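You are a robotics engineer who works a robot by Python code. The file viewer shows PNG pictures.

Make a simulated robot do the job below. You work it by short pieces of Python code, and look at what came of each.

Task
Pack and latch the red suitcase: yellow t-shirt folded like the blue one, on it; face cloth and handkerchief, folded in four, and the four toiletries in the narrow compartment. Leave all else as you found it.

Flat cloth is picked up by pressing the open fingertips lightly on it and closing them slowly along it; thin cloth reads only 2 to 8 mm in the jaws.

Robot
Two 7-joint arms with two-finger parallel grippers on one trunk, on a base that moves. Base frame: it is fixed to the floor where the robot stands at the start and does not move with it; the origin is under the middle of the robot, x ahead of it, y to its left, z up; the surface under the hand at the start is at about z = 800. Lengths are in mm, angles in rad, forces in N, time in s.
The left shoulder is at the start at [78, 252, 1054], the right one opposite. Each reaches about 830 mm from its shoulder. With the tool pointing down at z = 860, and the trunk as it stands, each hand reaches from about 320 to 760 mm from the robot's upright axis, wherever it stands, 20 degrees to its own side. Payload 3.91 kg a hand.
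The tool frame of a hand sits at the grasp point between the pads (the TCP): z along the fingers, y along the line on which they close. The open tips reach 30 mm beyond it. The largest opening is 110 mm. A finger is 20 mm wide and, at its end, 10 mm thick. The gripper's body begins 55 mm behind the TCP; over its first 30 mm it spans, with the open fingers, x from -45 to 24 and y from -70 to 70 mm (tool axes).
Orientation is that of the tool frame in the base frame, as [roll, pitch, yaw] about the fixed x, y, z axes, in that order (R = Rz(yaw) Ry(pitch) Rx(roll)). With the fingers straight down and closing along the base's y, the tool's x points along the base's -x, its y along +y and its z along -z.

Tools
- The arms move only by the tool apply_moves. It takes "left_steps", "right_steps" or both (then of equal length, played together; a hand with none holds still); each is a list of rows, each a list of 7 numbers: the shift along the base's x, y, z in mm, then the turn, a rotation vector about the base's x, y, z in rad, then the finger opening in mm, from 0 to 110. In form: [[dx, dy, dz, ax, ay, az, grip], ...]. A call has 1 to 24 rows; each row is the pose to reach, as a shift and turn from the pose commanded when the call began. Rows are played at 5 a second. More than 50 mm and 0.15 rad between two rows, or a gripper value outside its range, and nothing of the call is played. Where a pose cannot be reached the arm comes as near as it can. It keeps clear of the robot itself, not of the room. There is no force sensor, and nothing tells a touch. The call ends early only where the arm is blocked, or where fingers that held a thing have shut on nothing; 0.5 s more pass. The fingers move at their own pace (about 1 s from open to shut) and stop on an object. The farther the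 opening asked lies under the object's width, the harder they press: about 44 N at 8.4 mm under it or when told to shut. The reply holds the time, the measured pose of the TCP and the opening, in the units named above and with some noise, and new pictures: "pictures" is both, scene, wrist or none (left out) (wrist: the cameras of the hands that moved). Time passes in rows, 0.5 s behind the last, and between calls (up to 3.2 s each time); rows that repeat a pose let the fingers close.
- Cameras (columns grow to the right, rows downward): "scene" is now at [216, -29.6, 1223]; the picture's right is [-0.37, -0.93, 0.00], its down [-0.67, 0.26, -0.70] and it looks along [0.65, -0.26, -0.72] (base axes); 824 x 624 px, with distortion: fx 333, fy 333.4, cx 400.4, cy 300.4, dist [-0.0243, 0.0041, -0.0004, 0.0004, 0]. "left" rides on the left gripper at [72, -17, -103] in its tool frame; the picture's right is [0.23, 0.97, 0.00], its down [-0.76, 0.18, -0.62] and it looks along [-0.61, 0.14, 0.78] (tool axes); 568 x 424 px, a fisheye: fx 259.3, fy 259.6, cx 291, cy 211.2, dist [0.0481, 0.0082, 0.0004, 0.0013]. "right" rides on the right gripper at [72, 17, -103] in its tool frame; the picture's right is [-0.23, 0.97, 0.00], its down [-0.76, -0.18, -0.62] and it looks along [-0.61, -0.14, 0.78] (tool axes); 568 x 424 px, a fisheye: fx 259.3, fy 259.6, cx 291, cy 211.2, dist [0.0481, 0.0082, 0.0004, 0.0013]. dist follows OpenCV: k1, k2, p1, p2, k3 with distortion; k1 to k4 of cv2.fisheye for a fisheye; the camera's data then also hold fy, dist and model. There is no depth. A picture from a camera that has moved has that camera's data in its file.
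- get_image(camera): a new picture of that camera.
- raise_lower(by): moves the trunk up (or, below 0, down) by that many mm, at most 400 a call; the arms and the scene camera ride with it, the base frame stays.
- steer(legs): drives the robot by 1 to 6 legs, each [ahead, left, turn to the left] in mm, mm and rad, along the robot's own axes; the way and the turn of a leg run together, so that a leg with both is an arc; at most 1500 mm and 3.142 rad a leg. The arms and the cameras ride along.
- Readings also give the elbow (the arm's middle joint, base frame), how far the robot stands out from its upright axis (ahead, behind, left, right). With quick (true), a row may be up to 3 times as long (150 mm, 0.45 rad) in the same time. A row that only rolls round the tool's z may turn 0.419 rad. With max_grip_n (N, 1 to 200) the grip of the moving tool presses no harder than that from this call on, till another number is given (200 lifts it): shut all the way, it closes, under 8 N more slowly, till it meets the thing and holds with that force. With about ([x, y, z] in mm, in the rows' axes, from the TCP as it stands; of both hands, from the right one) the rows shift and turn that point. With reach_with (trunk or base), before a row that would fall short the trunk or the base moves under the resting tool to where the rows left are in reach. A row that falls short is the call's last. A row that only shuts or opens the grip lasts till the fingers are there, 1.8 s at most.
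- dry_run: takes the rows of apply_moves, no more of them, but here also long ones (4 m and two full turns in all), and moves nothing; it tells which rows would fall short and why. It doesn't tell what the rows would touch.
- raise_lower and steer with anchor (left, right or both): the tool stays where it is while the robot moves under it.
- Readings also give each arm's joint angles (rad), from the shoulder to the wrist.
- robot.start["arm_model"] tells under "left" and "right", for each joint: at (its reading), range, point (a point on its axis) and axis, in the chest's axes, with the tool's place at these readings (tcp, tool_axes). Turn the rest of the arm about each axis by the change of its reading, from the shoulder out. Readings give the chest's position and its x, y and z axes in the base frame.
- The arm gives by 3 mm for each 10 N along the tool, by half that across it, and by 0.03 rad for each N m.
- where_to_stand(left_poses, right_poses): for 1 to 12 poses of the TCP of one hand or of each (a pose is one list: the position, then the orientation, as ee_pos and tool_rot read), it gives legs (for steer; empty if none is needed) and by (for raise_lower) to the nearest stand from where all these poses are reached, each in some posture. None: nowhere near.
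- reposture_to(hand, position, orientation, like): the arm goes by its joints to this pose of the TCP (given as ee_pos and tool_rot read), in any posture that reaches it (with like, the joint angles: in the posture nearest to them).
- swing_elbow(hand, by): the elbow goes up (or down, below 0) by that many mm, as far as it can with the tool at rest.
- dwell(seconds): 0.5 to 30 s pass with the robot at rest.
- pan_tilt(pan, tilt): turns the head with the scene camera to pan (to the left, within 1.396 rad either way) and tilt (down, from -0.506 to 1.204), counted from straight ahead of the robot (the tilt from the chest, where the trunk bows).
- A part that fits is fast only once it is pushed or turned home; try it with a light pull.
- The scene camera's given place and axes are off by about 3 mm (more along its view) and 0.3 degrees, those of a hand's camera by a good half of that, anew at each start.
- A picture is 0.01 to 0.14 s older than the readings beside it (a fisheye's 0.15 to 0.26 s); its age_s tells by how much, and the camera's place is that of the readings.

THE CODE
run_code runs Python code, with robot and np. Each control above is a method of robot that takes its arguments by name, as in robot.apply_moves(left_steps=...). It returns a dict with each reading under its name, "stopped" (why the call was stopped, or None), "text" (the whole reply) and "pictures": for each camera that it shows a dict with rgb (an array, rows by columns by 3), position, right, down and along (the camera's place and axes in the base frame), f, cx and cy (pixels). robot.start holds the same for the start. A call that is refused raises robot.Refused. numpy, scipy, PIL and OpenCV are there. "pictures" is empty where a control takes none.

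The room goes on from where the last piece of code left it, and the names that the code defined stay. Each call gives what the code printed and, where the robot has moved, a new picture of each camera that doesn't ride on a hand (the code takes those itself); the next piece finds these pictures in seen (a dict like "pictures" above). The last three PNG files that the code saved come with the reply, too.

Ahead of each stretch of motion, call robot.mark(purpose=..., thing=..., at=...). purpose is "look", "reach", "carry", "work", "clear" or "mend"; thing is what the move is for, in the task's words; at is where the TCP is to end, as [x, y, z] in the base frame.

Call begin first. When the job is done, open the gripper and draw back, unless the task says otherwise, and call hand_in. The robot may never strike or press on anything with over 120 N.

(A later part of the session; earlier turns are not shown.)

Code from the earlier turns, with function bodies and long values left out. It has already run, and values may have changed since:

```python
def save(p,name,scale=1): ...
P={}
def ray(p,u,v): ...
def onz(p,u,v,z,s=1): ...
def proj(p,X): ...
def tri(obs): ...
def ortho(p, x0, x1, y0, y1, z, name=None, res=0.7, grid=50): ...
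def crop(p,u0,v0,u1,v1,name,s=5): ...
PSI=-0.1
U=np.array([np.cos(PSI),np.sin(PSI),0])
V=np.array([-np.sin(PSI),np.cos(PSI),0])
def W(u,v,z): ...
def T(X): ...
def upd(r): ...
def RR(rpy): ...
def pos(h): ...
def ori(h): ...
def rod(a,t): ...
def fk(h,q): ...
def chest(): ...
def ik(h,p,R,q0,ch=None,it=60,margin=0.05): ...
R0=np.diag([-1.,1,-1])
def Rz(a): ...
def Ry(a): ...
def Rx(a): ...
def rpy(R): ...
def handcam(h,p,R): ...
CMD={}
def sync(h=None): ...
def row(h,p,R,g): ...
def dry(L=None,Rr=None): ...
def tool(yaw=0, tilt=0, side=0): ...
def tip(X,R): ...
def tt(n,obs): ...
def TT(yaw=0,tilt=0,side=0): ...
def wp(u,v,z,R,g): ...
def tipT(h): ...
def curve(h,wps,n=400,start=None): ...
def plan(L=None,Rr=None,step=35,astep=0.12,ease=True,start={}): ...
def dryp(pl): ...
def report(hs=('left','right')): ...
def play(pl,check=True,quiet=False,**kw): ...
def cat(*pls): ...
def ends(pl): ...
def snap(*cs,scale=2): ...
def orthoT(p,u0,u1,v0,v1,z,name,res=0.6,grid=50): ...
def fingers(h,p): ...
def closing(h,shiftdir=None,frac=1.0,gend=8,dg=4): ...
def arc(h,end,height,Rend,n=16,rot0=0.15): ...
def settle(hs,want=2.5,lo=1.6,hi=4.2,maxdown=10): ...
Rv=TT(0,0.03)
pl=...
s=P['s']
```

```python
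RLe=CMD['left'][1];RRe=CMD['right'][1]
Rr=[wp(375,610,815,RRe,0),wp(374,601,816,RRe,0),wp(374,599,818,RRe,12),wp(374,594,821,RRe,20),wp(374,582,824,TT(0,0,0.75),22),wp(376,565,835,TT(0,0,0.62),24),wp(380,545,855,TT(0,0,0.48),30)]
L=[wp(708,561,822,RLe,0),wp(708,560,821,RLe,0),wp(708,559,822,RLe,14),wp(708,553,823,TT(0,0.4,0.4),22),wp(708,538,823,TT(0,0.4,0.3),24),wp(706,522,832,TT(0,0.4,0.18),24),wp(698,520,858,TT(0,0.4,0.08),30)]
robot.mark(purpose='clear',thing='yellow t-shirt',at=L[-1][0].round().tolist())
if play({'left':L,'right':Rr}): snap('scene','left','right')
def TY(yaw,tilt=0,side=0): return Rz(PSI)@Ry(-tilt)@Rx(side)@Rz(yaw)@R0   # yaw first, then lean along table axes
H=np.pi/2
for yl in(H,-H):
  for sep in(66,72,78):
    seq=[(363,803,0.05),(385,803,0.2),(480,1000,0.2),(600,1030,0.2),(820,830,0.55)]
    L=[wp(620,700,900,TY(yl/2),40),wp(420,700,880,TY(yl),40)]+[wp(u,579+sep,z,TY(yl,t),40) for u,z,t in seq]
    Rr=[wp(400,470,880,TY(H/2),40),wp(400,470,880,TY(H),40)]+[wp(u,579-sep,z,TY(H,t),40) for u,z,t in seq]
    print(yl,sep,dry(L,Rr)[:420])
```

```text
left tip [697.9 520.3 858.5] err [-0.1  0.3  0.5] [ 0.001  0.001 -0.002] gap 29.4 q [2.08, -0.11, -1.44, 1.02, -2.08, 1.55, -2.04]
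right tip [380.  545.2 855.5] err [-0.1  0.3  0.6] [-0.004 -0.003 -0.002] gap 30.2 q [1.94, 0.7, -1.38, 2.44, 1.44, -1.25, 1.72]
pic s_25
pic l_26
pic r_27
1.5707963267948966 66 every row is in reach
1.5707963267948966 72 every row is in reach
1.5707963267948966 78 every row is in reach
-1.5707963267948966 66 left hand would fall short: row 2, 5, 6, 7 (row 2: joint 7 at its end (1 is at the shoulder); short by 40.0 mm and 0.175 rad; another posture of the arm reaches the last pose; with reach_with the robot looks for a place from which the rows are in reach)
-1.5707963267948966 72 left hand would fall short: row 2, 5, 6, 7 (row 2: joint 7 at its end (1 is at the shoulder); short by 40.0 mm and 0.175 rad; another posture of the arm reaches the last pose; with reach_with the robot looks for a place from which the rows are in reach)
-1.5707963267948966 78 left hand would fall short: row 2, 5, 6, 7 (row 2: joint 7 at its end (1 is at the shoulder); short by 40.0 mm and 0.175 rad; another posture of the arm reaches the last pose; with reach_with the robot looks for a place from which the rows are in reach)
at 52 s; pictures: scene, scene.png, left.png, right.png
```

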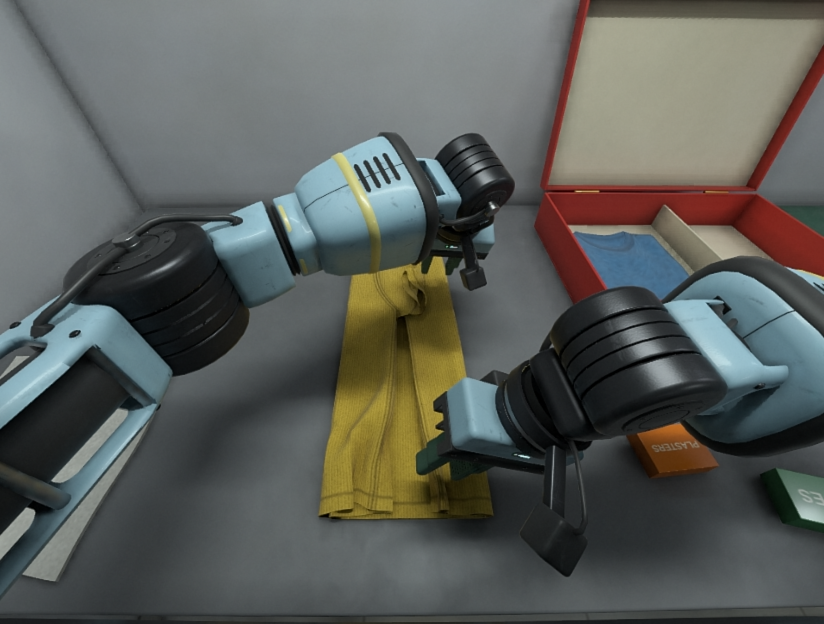

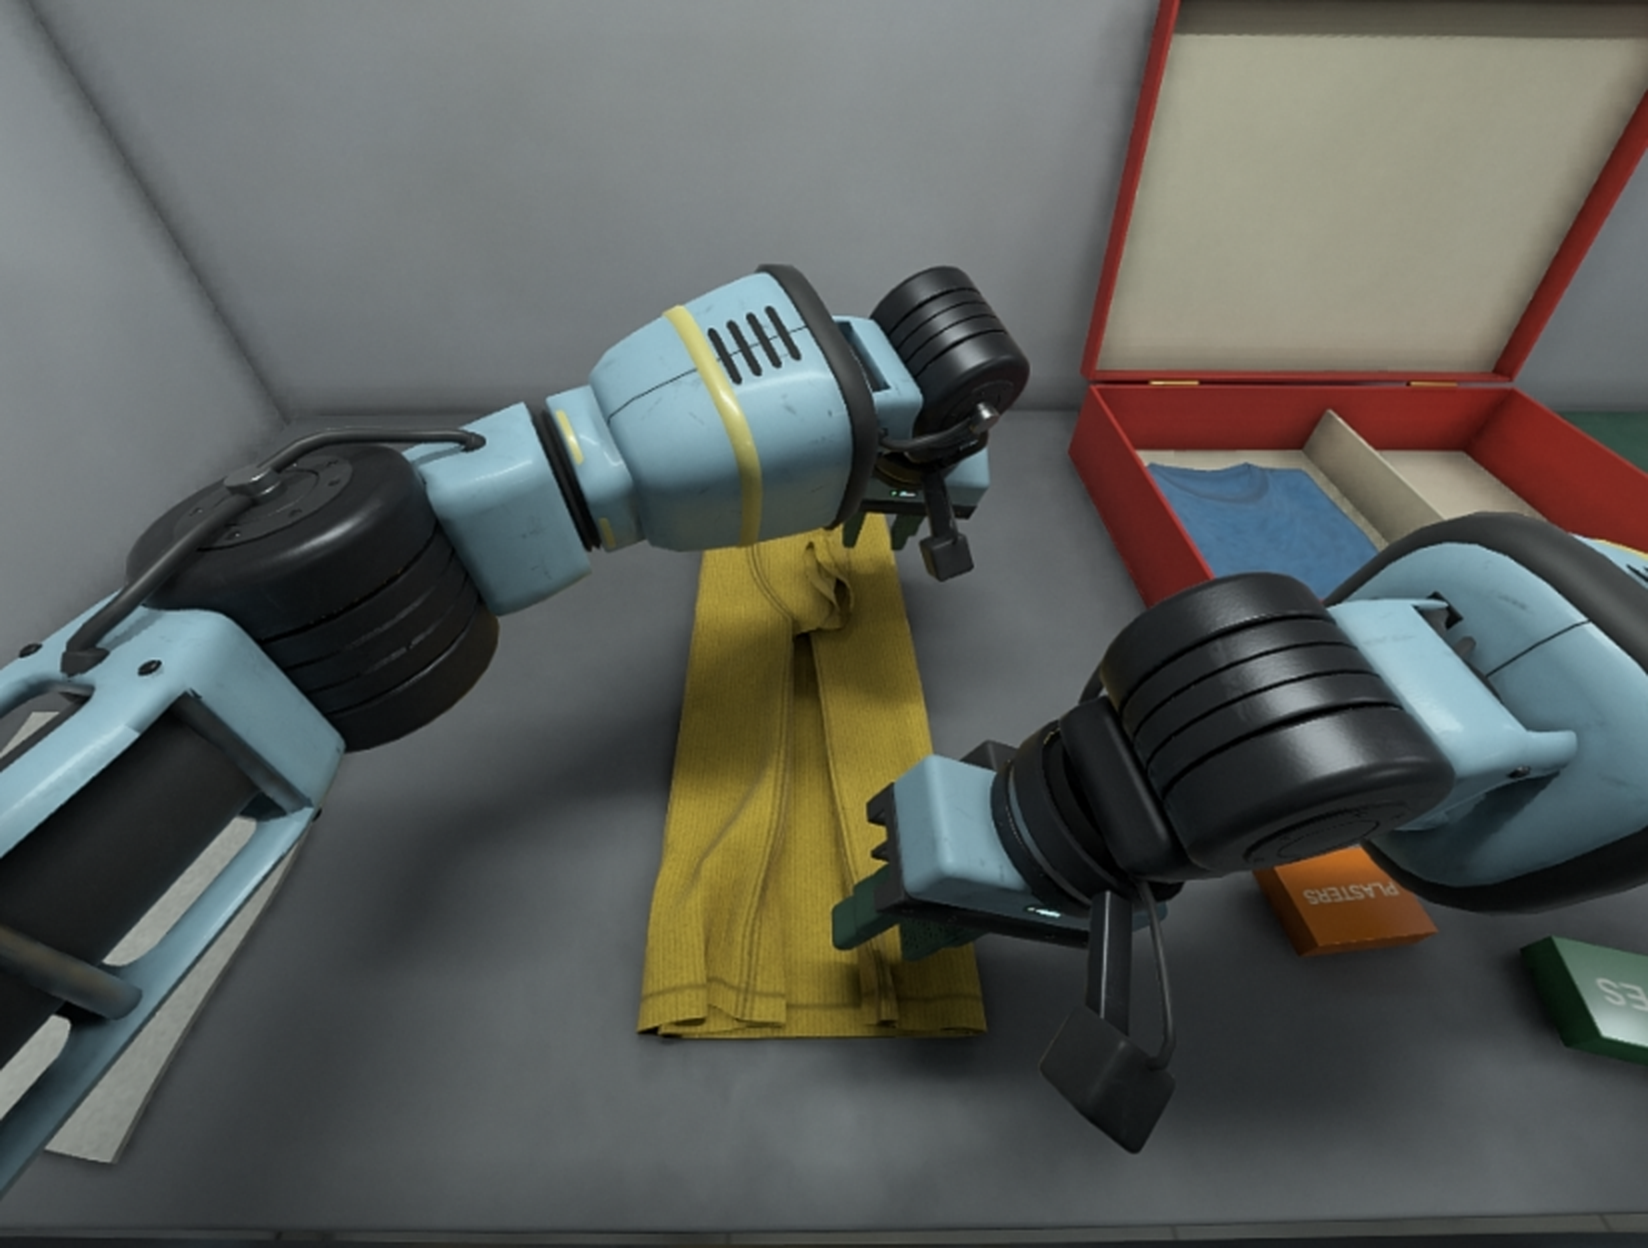

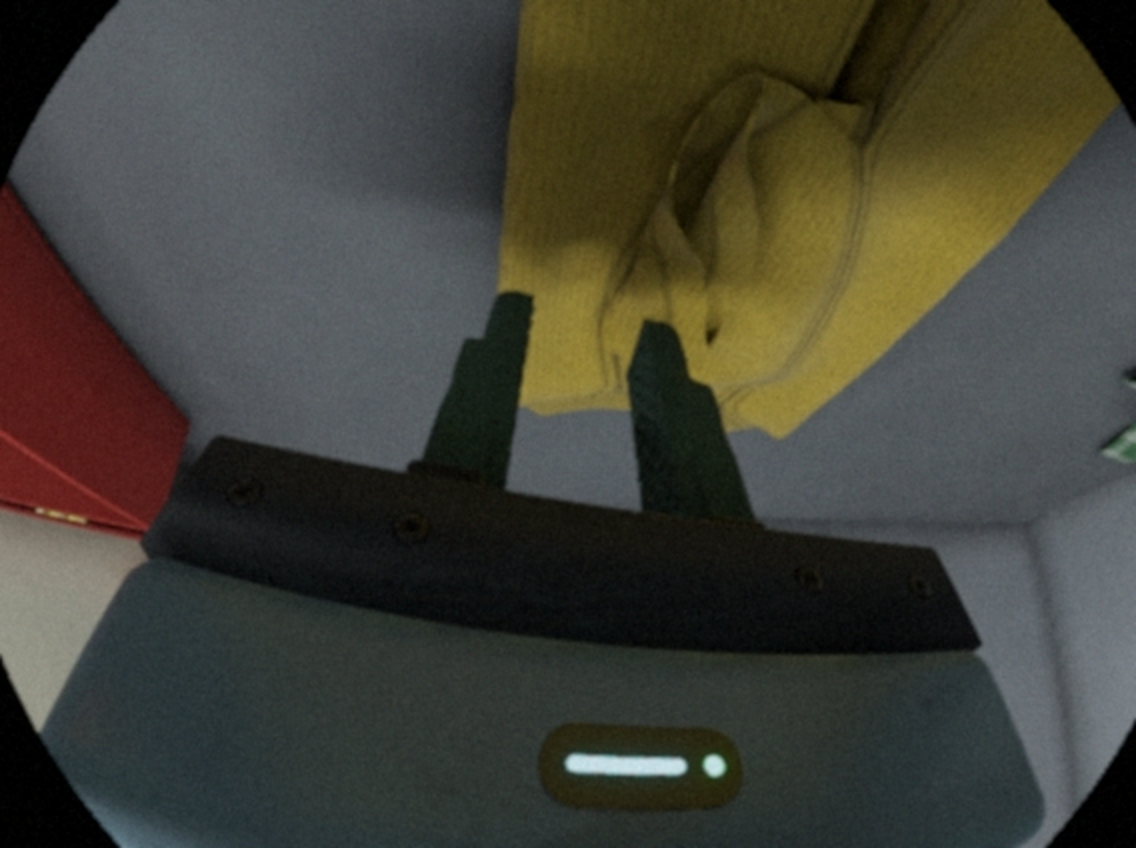

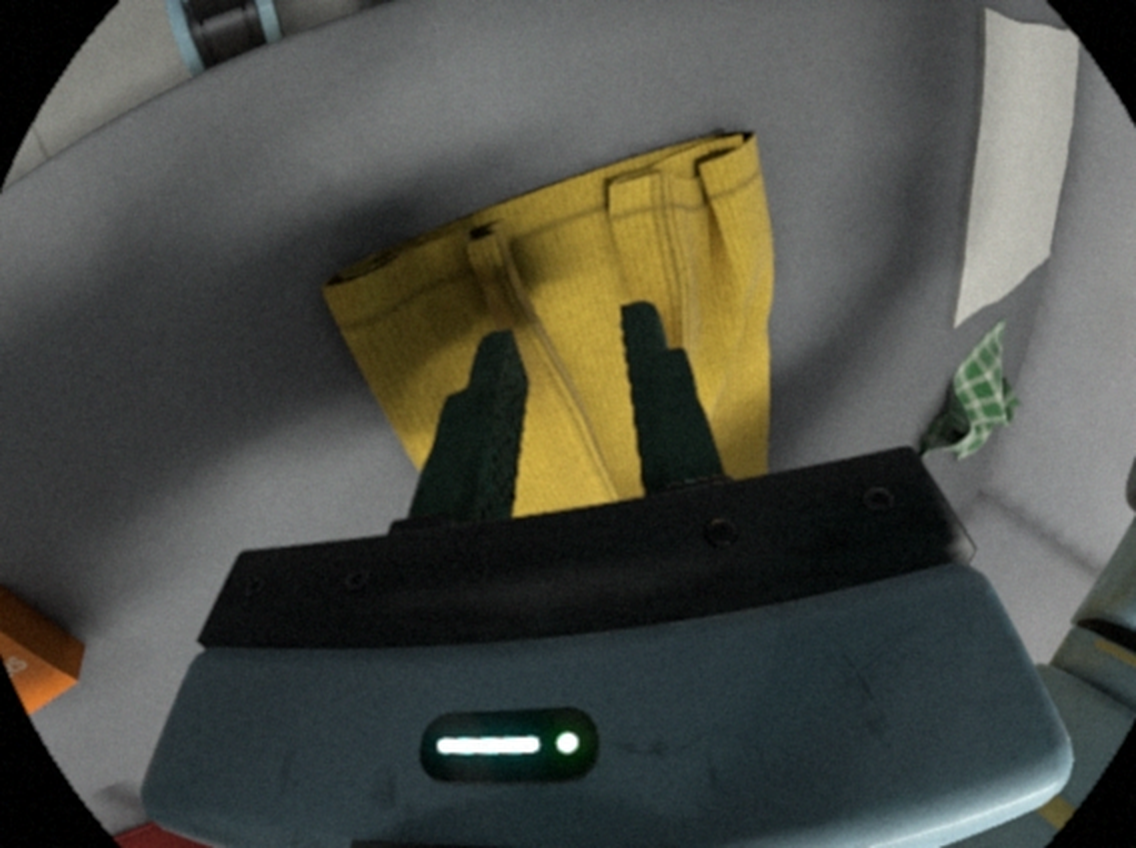

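```python
s=P['s']
crop(s,340,250,480,340,'c1.png',9);crop(P['l'],280,20,470,230,'c2.png',5)
tt('cuff lo corner',[(s,838,627,2),(P['l'],755,72,2)])
tt('ridge',[(s,836,598,2),(P['l'],740,150,2)])
tt('hole',[(s,810,548,2),(P['l'],712,335,2)])
tt('armpit',[(s,792,622,2),(P['l'],868,148,2)])
for q in[(638,1032),(987,1031),(645,970),(977,970),(663,840),(952,840),(697,590),(902,590)]: print(q,T(onz(s,*q,806,2)))
for q in[(780,436),(540,415),(520,400)]: print(q,T(onz(P['l'],*q,808,2)))
```

```text
cuff lo corner [624.3 549.7 826.5] [3.6, 3.6]
ridge [642.2 550.6 839.2] [5.0, 5.0]
hole [715.1 573.  834.1] [0.3, 0.3]
armpit [631.9 588.1 826.5] [1.5, 1.5]
(638, 1032) [352.2 672.2 806. ]
(987, 1031) [351.1 483.  806. ]
(645, 970) [383. 673. 806.]
(977, 970) [381.5 482.8 806. ]
(663, 840) [460.6 673.  806. ]
(952, 840) [459.1 484.5 806. ]
(697, 590) [691.9 673.9 806. ]
(902, 590) [690.4 491.1 806. ]
(780, 436) [829.  676.7 808. ]
(540, 415) [836.5 525.1 808. ]
(520, 400) [822.2 512.1 808. ]
at 52 s; pictures: c1.png, c2.png
```

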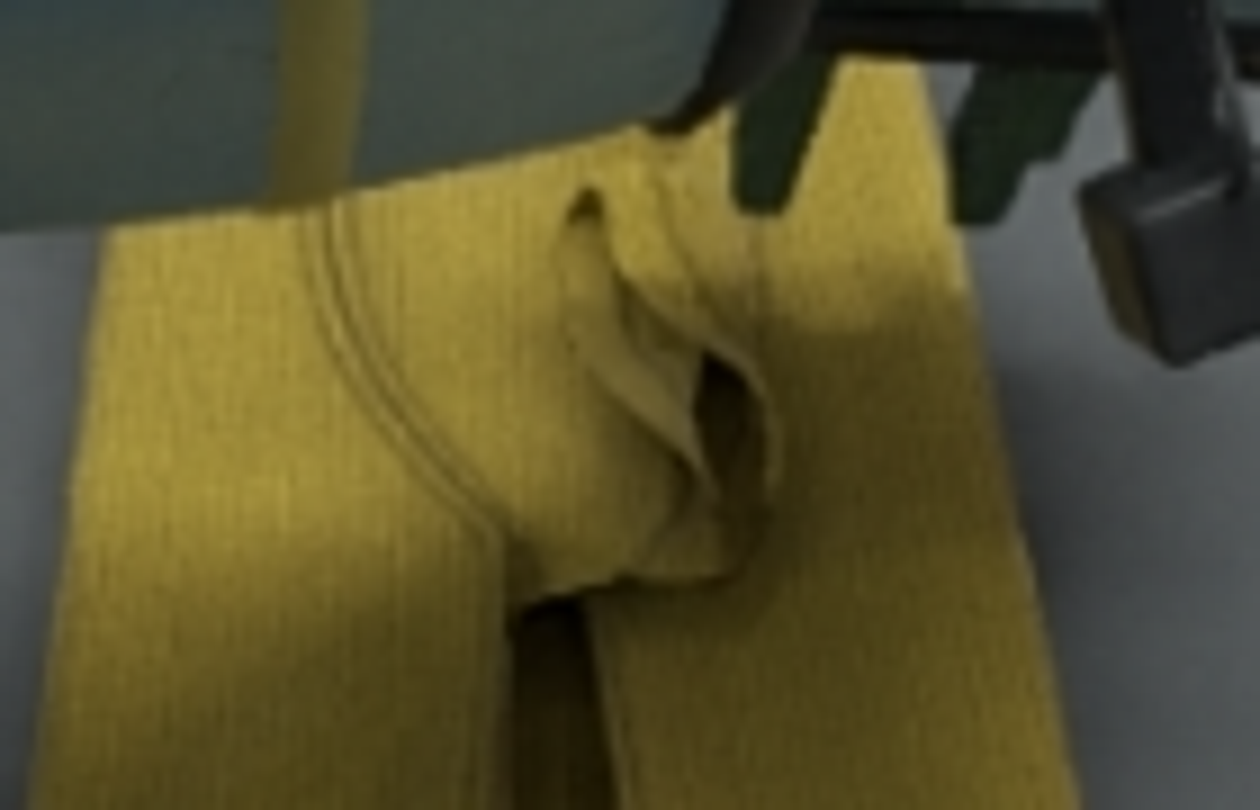

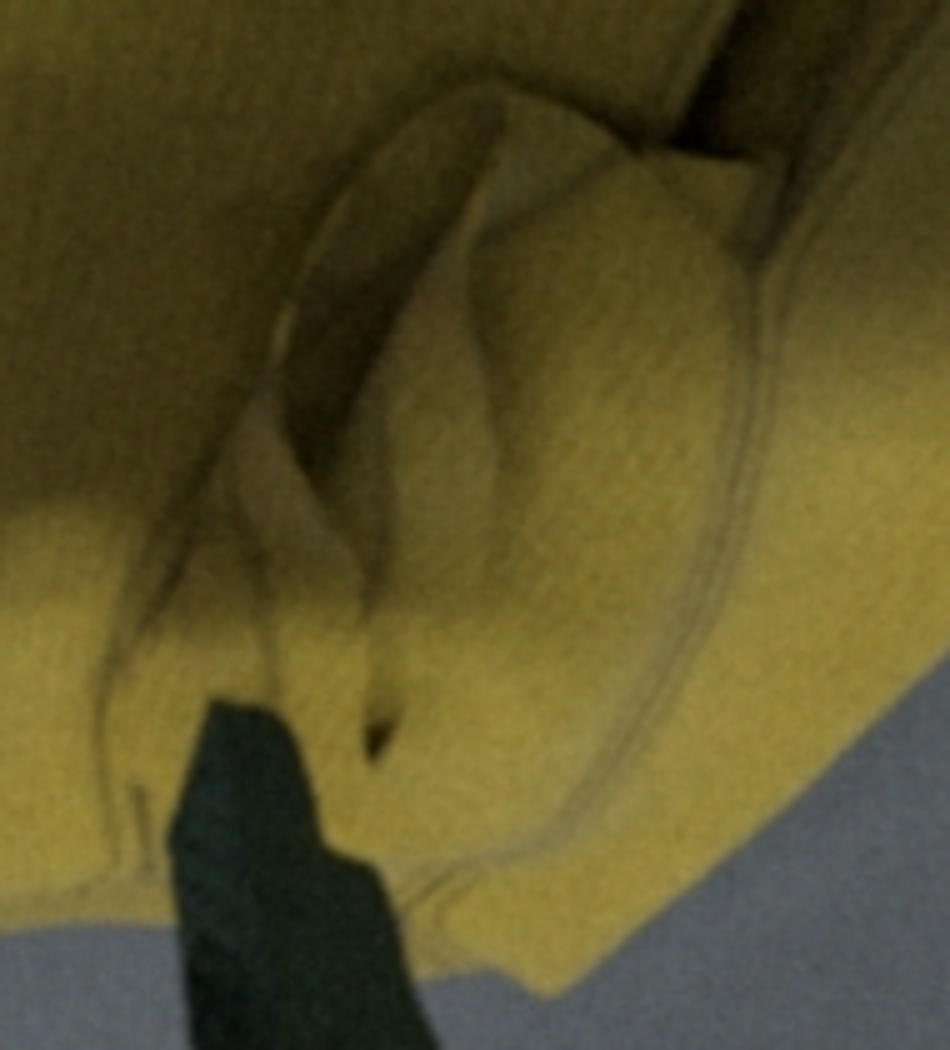

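```python
Rs=TY(H*0.9,0.12)
L=[wp(685,575,862,TY(H*0.45,0.25),28),wp(675,612,835,Rs,28),wp(675,603,821,Rs,28),wp(675,570,820,Rs,28),wp(675,530,818,Rs,28),wp(672,515,826,Rs,28),wp(655,520,865,Rs,30)]
Rr=[wp(380,520,860,TY(0.2,0,0.3),34),wp(375,490,860,TY(0.5,0,0.15),40),wp(372,480,860,TY(0.7,0,0.1),44),wp(372,476,860,TY(0.9,0,0.1),44),wp(370,474,860,TY(1.1,0,0.1),44),wp(370,474,860,TY(1.2,0,0.1),44),wp(368,478,858,TY(1.3,0,0.08),44)]
pl=plan(L,Rr,step=22,astep=0.14);print(len(pl['left']))
robot.mark(purpose='work',thing='yellow t-shirt, smooth the left sleeve',at=L[-1][0].round().tolist())
if play(pl): snap('scene','left')
```

```text
20
left tip [655.4 520.5 865.3] err [0.3 0.4 0.3] [ 0.004 -0.003  0.003] gap 30.4 q [2.0, -0.13, -1.2, 0.97, -2.02, 1.75, -0.7]
right tip [367.7 477.9 858.1] err [-0.3 -0.1  0.1] [ 0.    -0.002 -0.002] gap 44.3 q [2.1, 0.64, -1.44, 2.45, 1.61, -1.58, 0.5]
pic s_28
pic l_29
at 56 s; pictures: scene, scene.png, left.png
```

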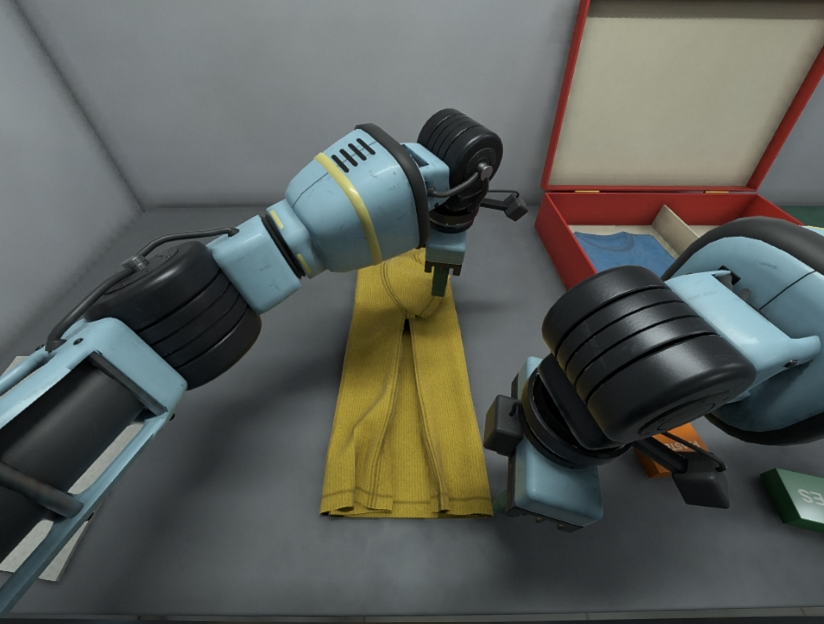

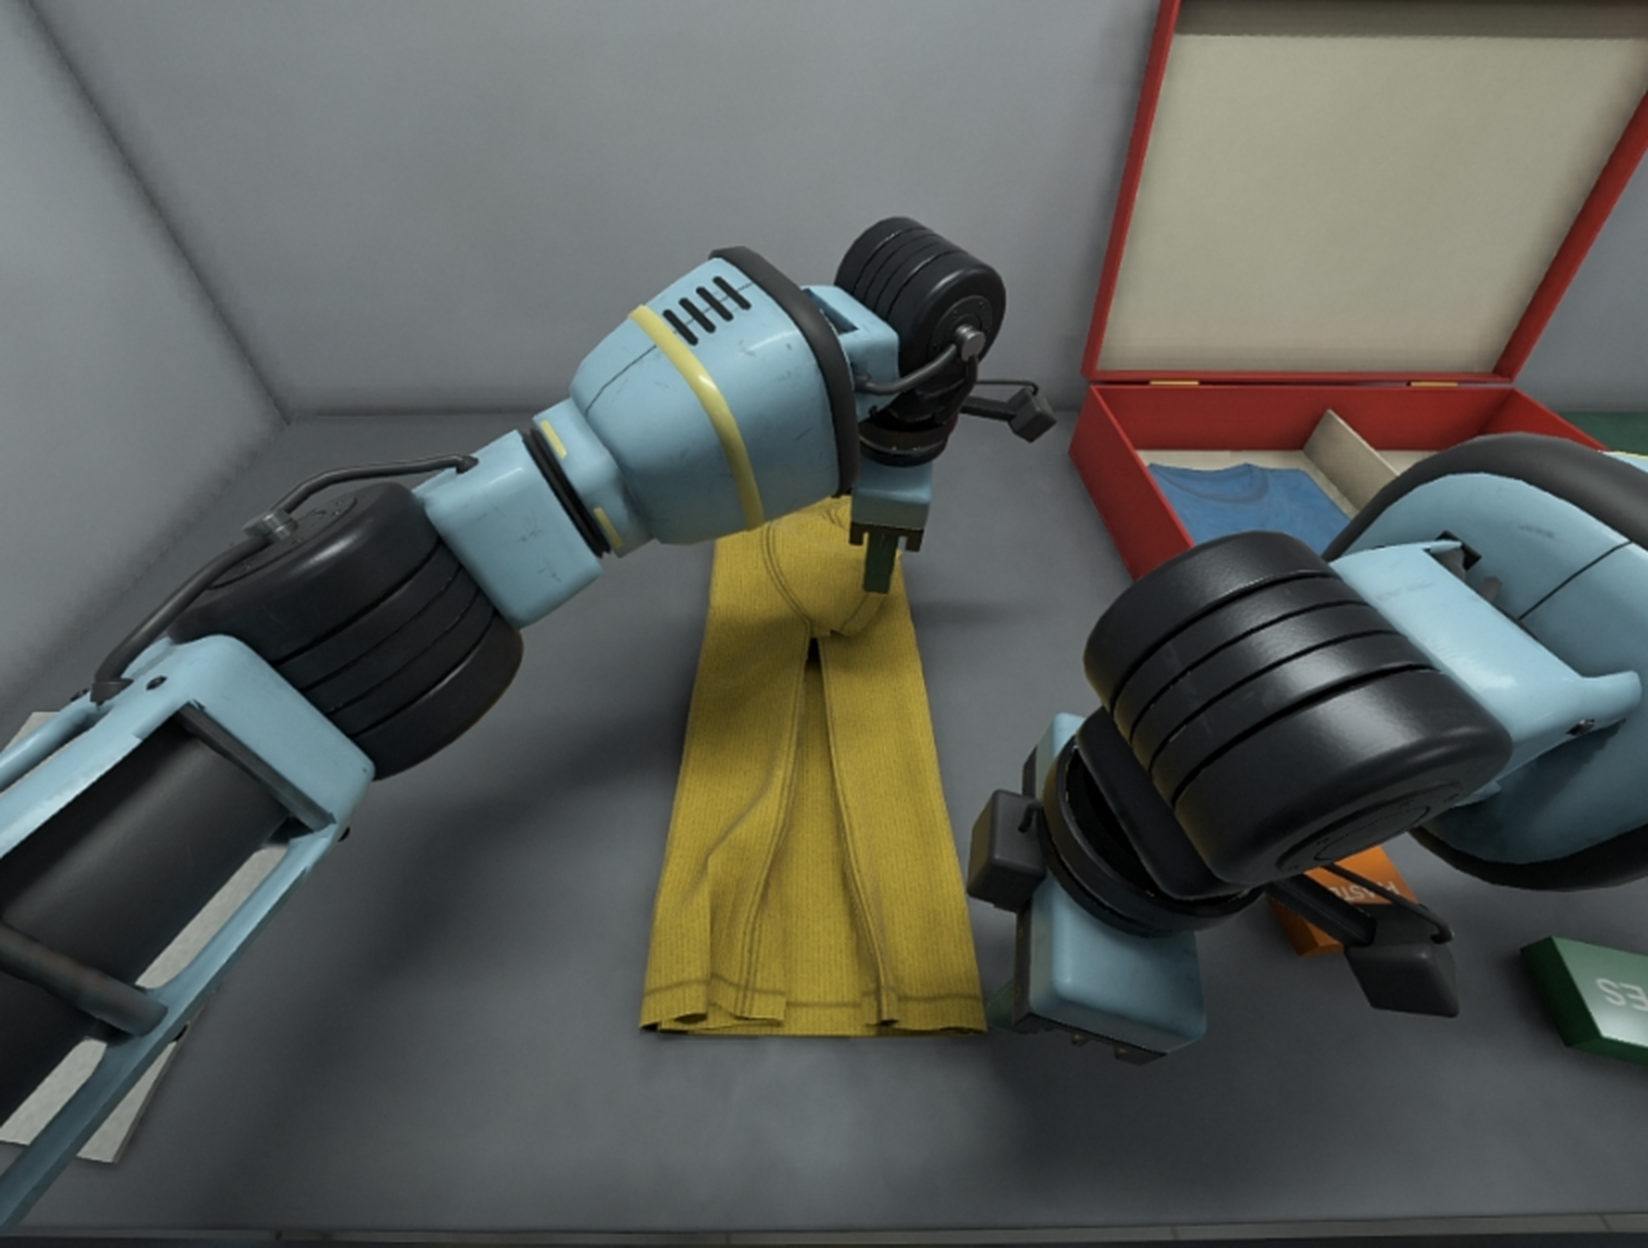

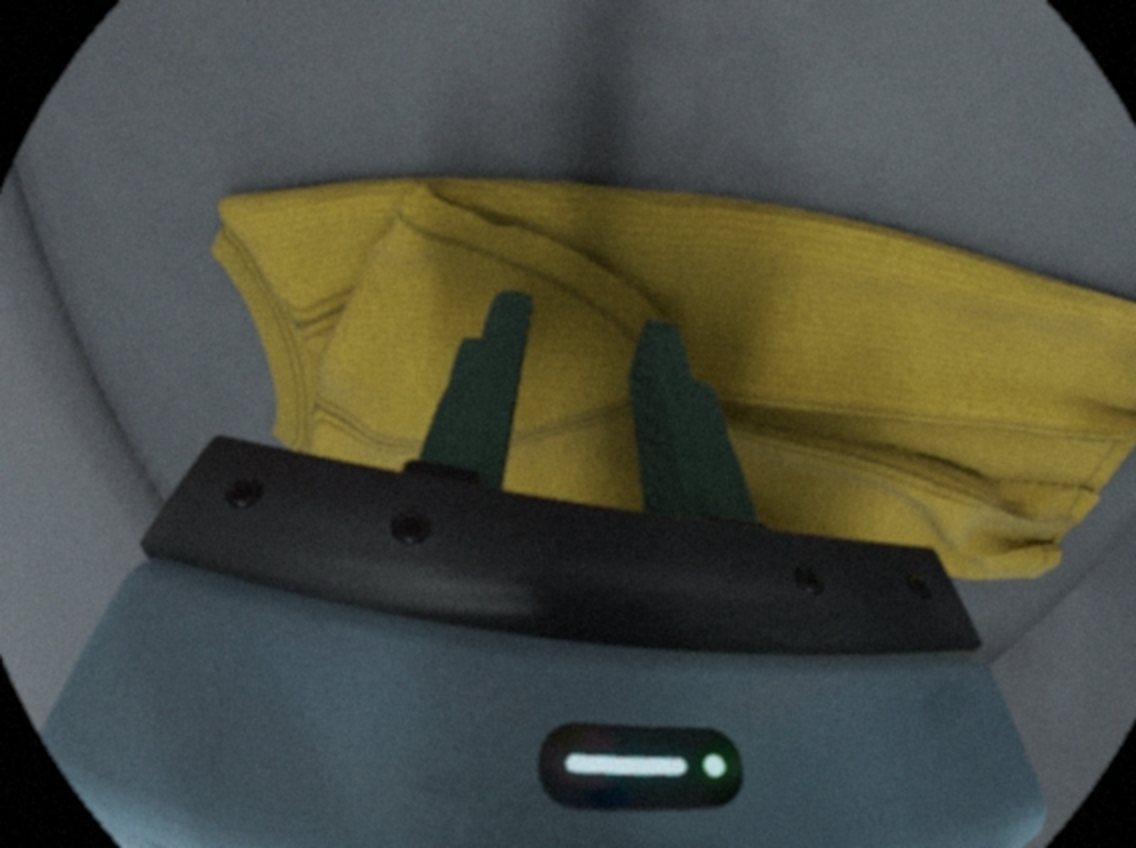

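```python
Rh=TY(H,0.06)
pl=plan([wp(520,640,880,TY(H,0.08),40),wp(400,655,850,Rh,46),wp(371,650,826,Rh,46)],[wp(368,488,850,TY(H,0.07),46),wp(369,498,835,Rh,46),wp(370,504,820,Rh,46)],step=42)
robot.mark(purpose='reach',thing='yellow t-shirt, hem corners',at=pl['left'][-1][0].round().tolist())
if play(pl): snap('scene','left','right')
```

```text
left tip [371.3 650.9 826.5] err [0.1 0.9 0.5] [-0.003 -0.006  0.003] gap 45.6 q [1.96, 0.42, -1.45, 2.38, -1.71, 1.74, 0.36]
right tip [369.6 503.9 820.2] err [-0.4 -0.2  0.2] [ 0.002  0.    -0.003] gap 44.3 q [2.08, 0.48, -1.58, 2.4, 1.46, -1.61, 0.35]
pic s_30
pic l_31
pic r_32
at 59 s; pictures: scene, scene.png, left.png, right.png
```

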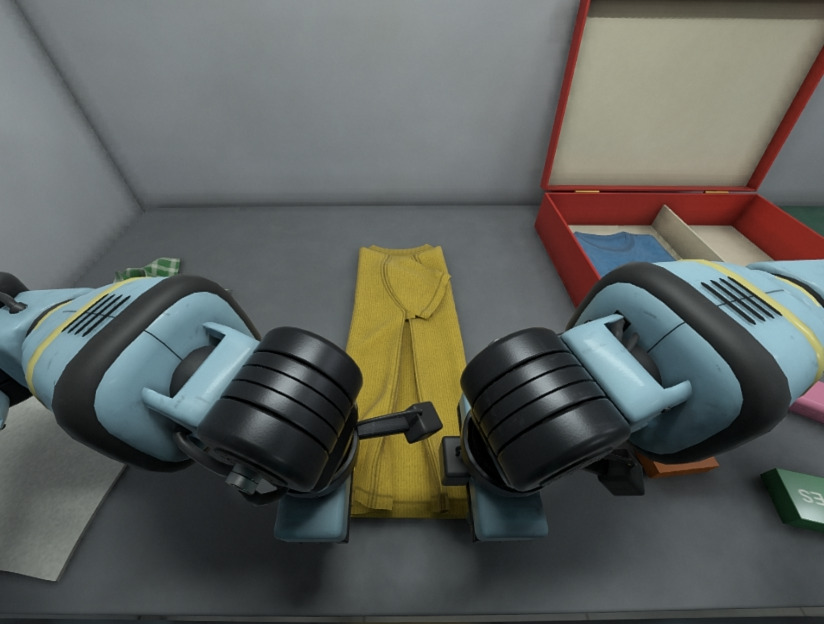

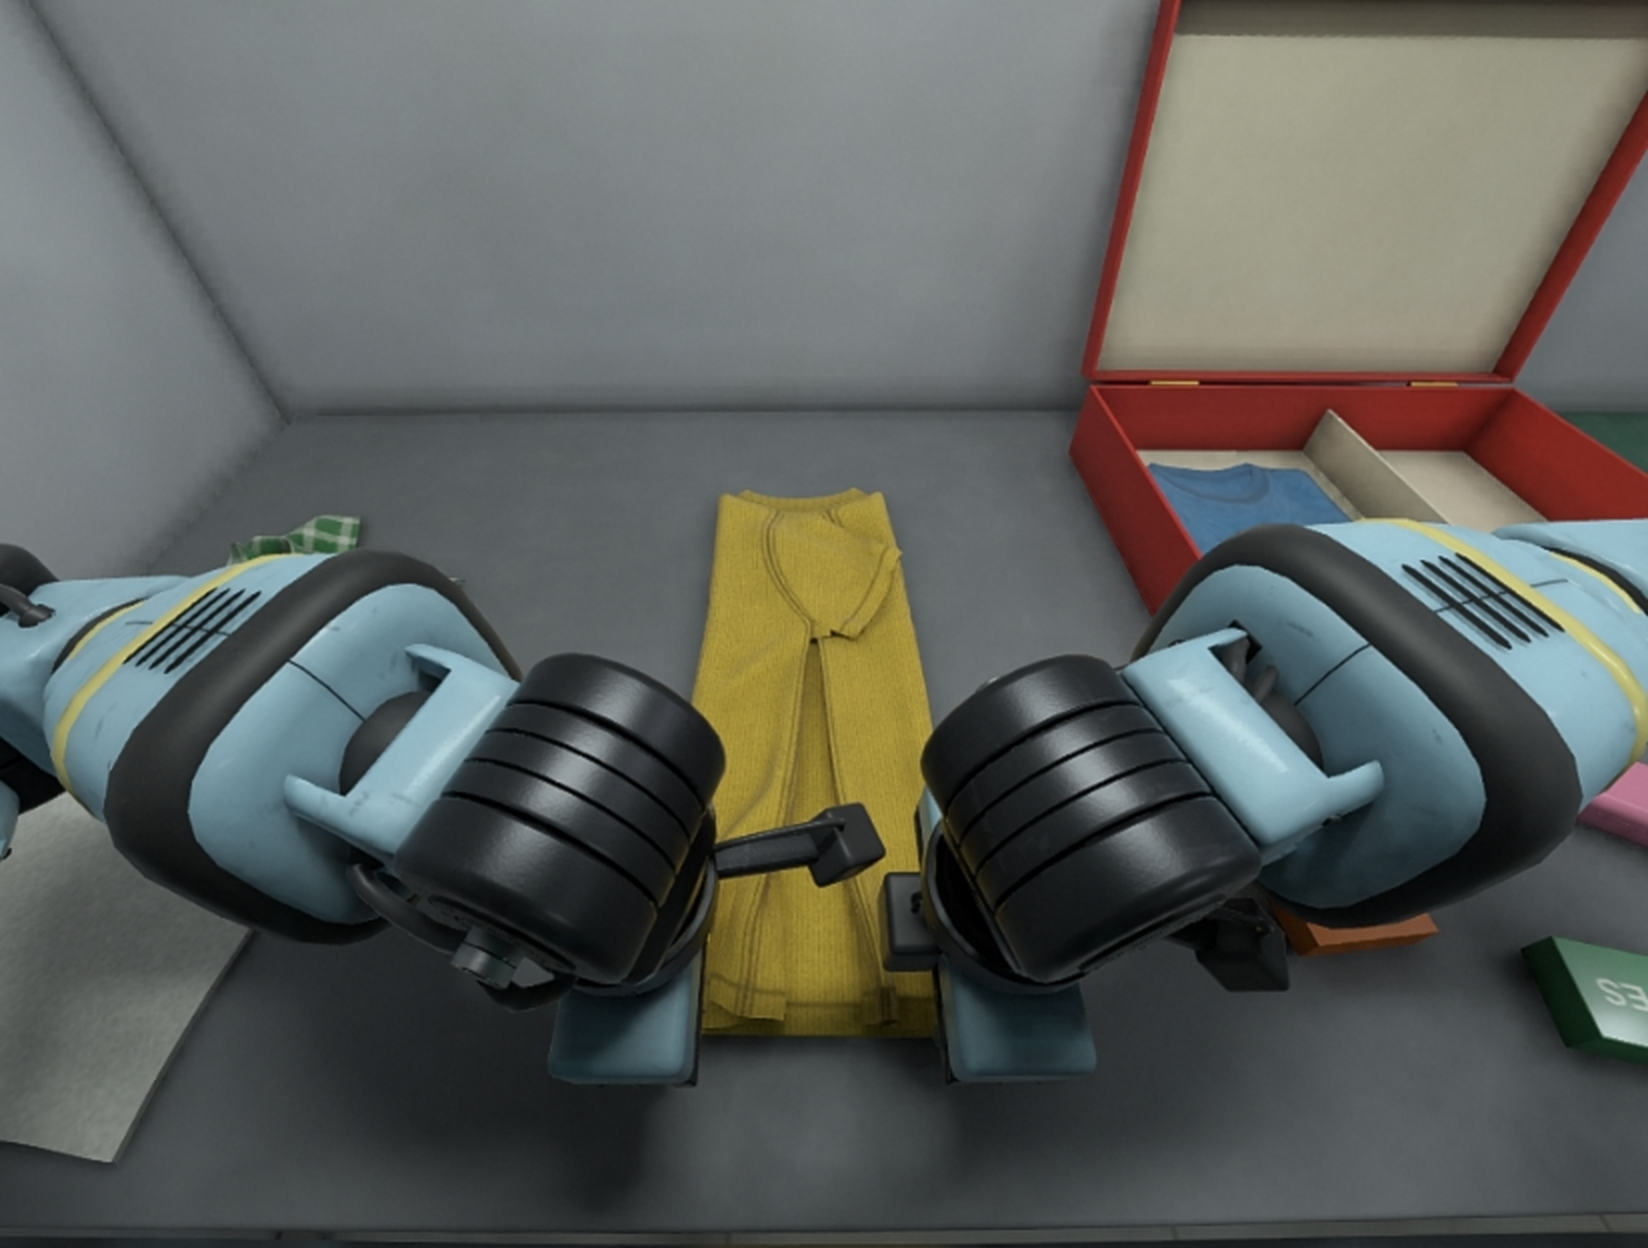

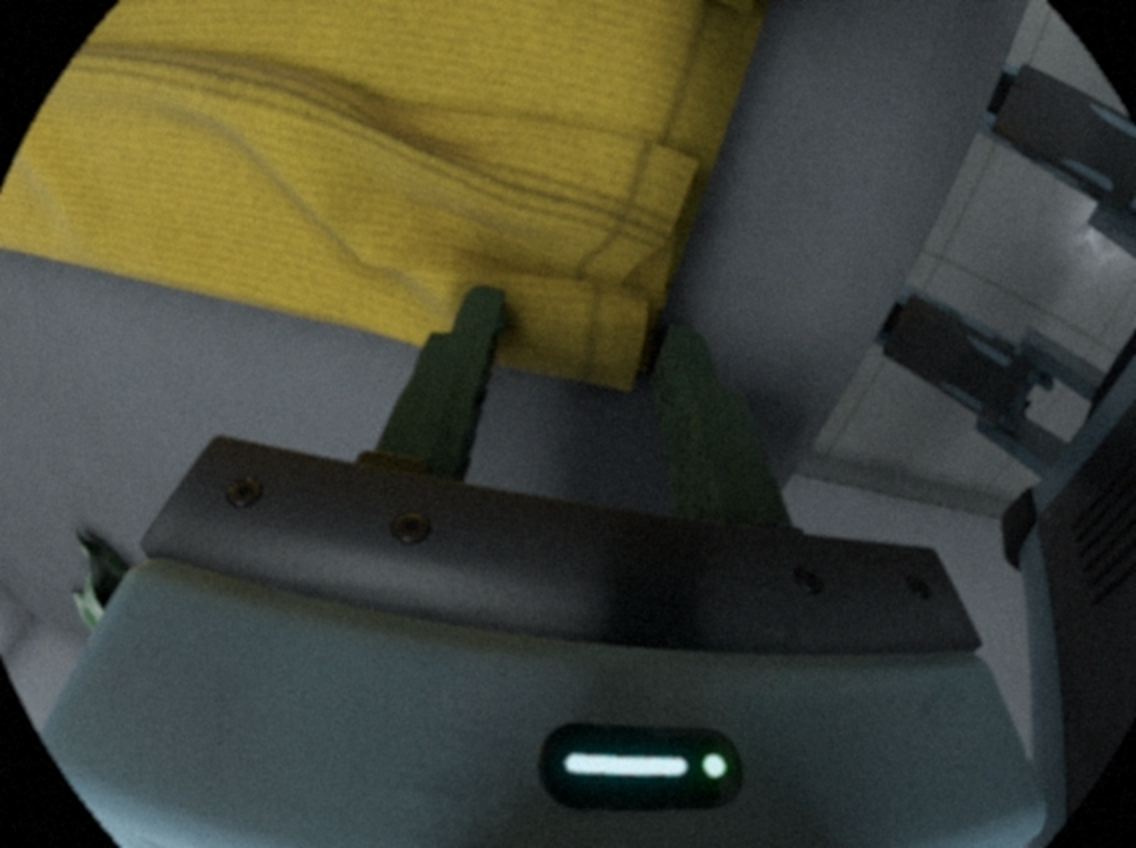

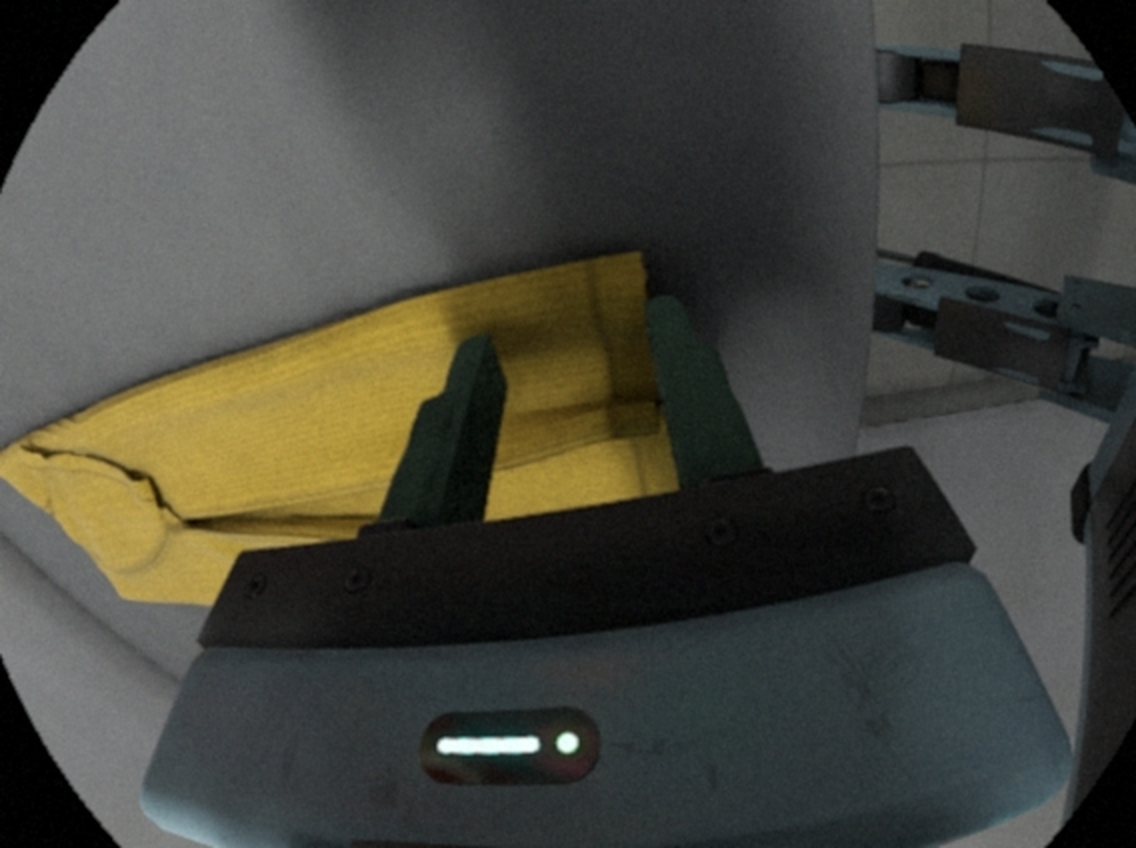

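```python
print('L',[T(onz(P['l'],*q,z,2)).tolist() for q,z in[((632,389),810),((665,300),805),((712,175),805),((420,343),810)]])
print('R',[T(onz(P['r'],*q,z,2)).tolist() for q,z in[((641,252),802),((648,295),801),((676,488),799),((450,290),802)]])
s=P['s']
for q in[(720,494),(742,490),(855,488),(883,493),(706,630),(912,630)]: print(q,T(onz(s,*q,807,2)))
```

```text
L [[348.7, 674.1, 810.0], [347.2, 641.1, 805.0], [346.1, 598.6, 805.0], [424.0, 675.2, 810.0]]
R [[348.5, 488.3, 802.0], [348.9, 503.4, 801.0], [350.7, 594.6, 799.0], [410.9, 487.6, 802.0]]
(720, 494) [832.3 664.5 807. ]
(742, 490) [839. 642. 807.]
(855, 488) [841.5 523.6 807. ]
(883, 493) [832.6 495.1 807. ]
(706, 630) [643.1 661.6 807. ]
(912, 630) [641.7 488.6 807. ]
at 59 s; pictures: none, as the robot has not moved
```

```python
Rh=TY(H,0.0)
play(plan([wp(378,653,816,Rh,46),wp(378,653,805,Rh,46)],[wp(379,508,811,Rh,46),wp(379,508,799,Rh,46)],step=9));settle(['left','right'],want=3)
robot.mark(purpose='work',thing='yellow t-shirt, pinch the hem',at=W(398,653,835).round().tolist())
play({'left':closing('left',U,gend=7),'right':closing('right',U,gend=7)}); snap('left','right')
```

```text
left tip [378.  653.6 807. ] err [-0.1  0.7  2. ] [-0.002 -0.001 -0.   ] gap 45.6 q [1.93, 0.46, -1.48, 2.32, -1.71, 1.7, 0.28]
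right tip [378.2 508.1 802.7] err [-0.8 -0.   3.7] [ 0.004 -0.002 -0.001] gap 44.3 q [2.04, 0.48, -1.6, 2.33, 1.45, -1.58, 0.27]
left tip [396.2 653.1 807.2] err [-1.3  0.2  2.2] [-0.003 -0.001 -0.   ] gap 6.9 q [1.93, 0.47, -1.47, 2.26, -1.71, 1.69, 0.22]
right tip [397.  508.6 802.3] err [-1.6  0.6  3.3] [-0.    -0.002  0.002] gap 8.6 q [2.04, 0.49, -1.59, 2.27, 1.46, -1.58, 0.2]
pic l_33
pic r_34
at 72 s; pictures: scene, left.png, right.png
```

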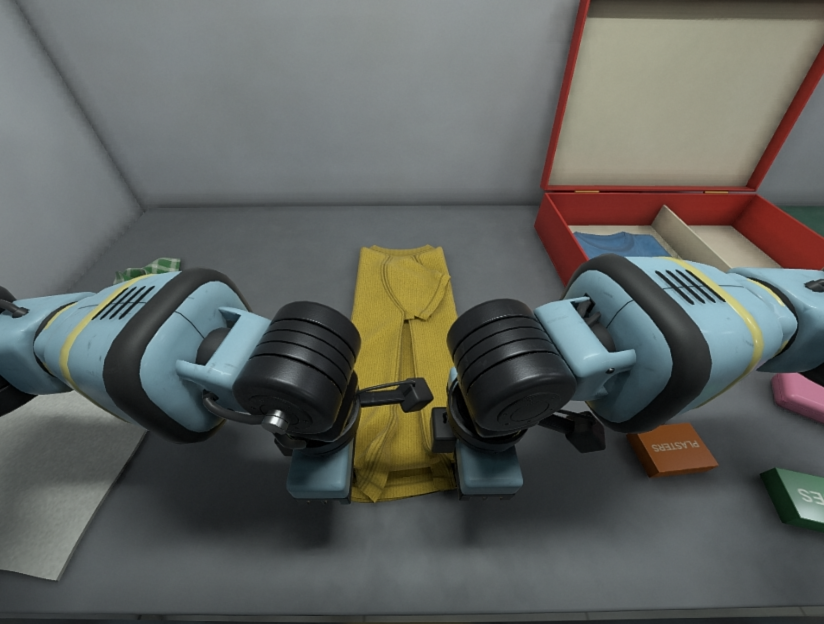

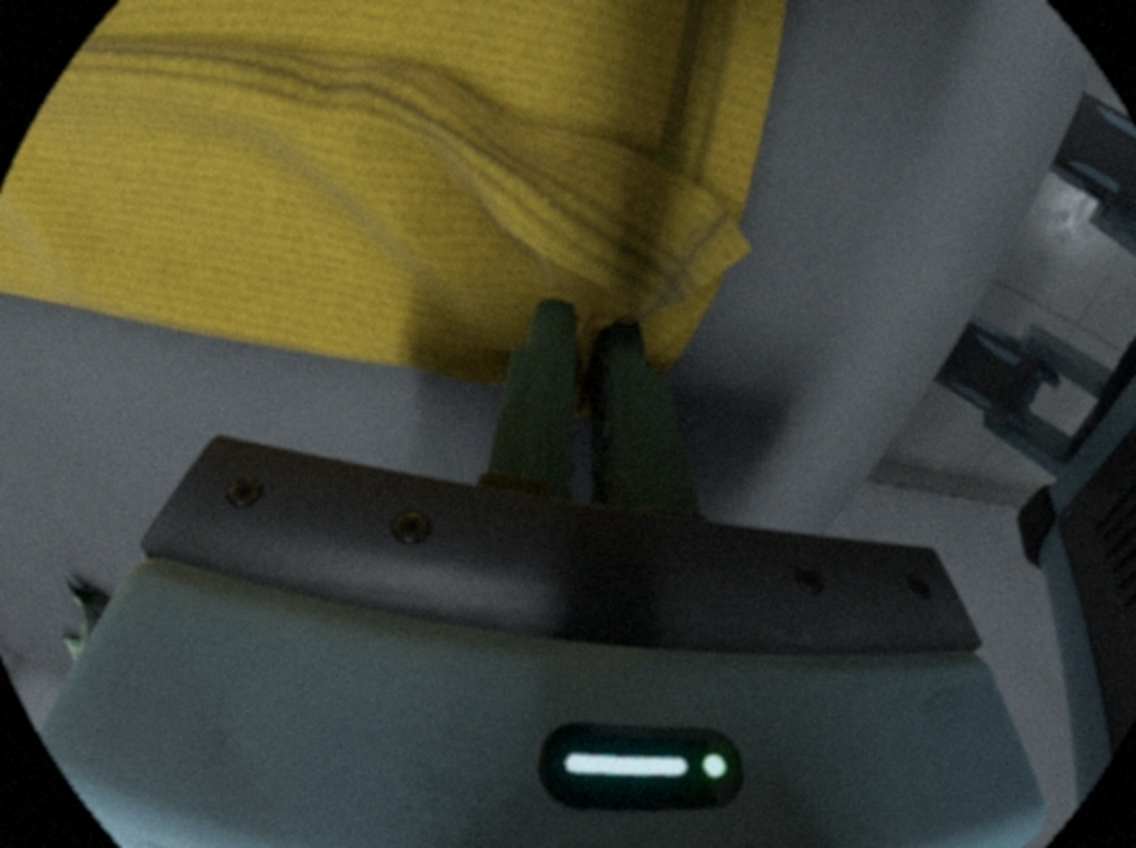

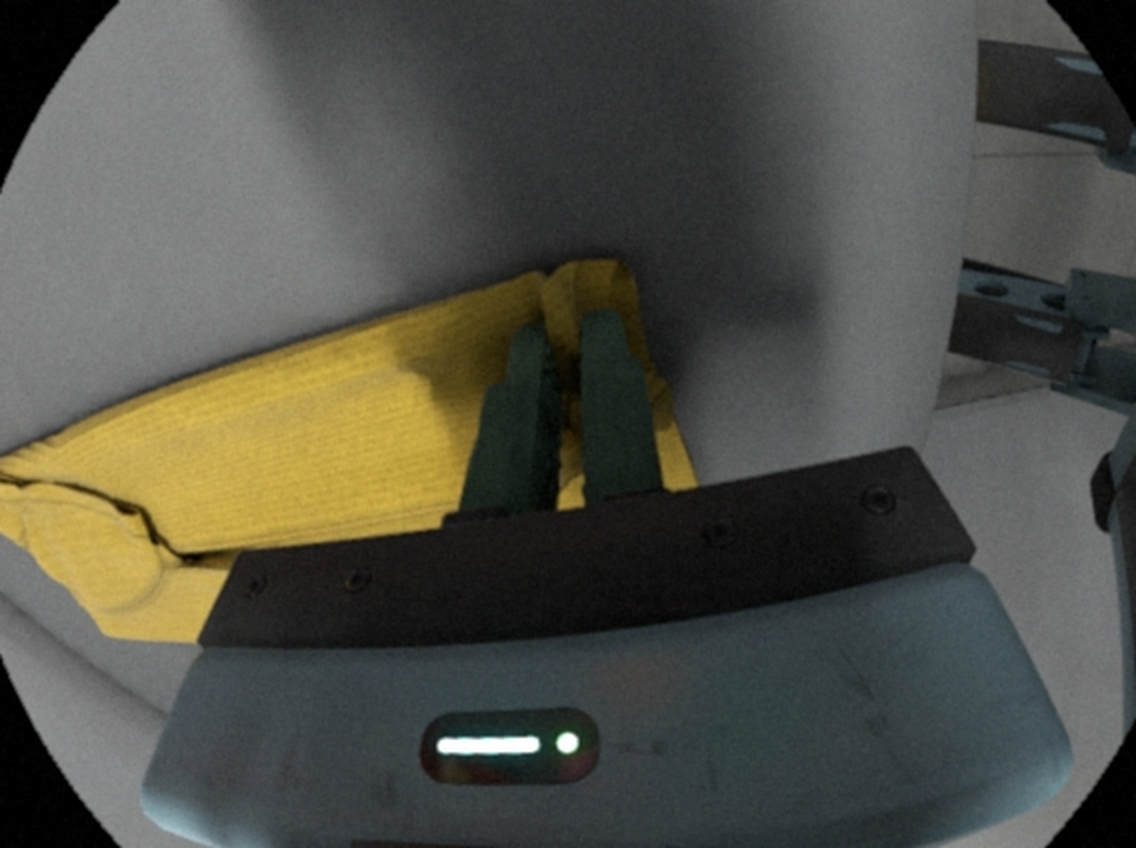

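```python
def arc2(h,end,height,Rend,n=20,rot0=0.3): return arc(h,end,height,Rend,n,rot0)
pl={'left':arc2('left',(781,654,829),160,TY(H,0.3)),'right':arc2('right',(783,509,824),160,TY(H,0.3))}
rel=lambda v,dz:[wp(781,v,829+dz,TY(H,0.3),14),wp(785,v,829+dz,TY(H,0.33),24),wp(800,v,829+dz,TY(H,0.42),24),wp(818,v,829+dz,TY(H,0.53),24),wp(836,v,829+dz,TY(H,0.65),24),wp(842,v,845+dz,TY(H,0.7),24)]
print(dryp(cat(pl,{'left':rel(654,0),'right':rel(509,-5)})))
robot.mark(purpose='work',thing='yellow t-shirt, fold in half',at=pl['left'][-1][0].round().tolist())
if play(pl): snap('scene','left','right')
```

```text
every row is in reach
left tip [781.1 654.6 829.1] err [0.2 0.7 0.1] [-0.002  0.002 -0.001] gap 2.9 q [2.13, 0.07, -1.6, 0.76, -1.76, 1.31, -0.85]
right tip [782.2 508.9 824.1] err [-0.7 -0.   0.1] [-0.003  0.004  0.003] gap 8.4 q [2.1, 0.05, -1.55, 0.73, 1.34, -1.32, -0.88]
pic s_35
pic l_36
pic r_37
at 77 s; pictures: scene, scene.png, left.png, right.png
```

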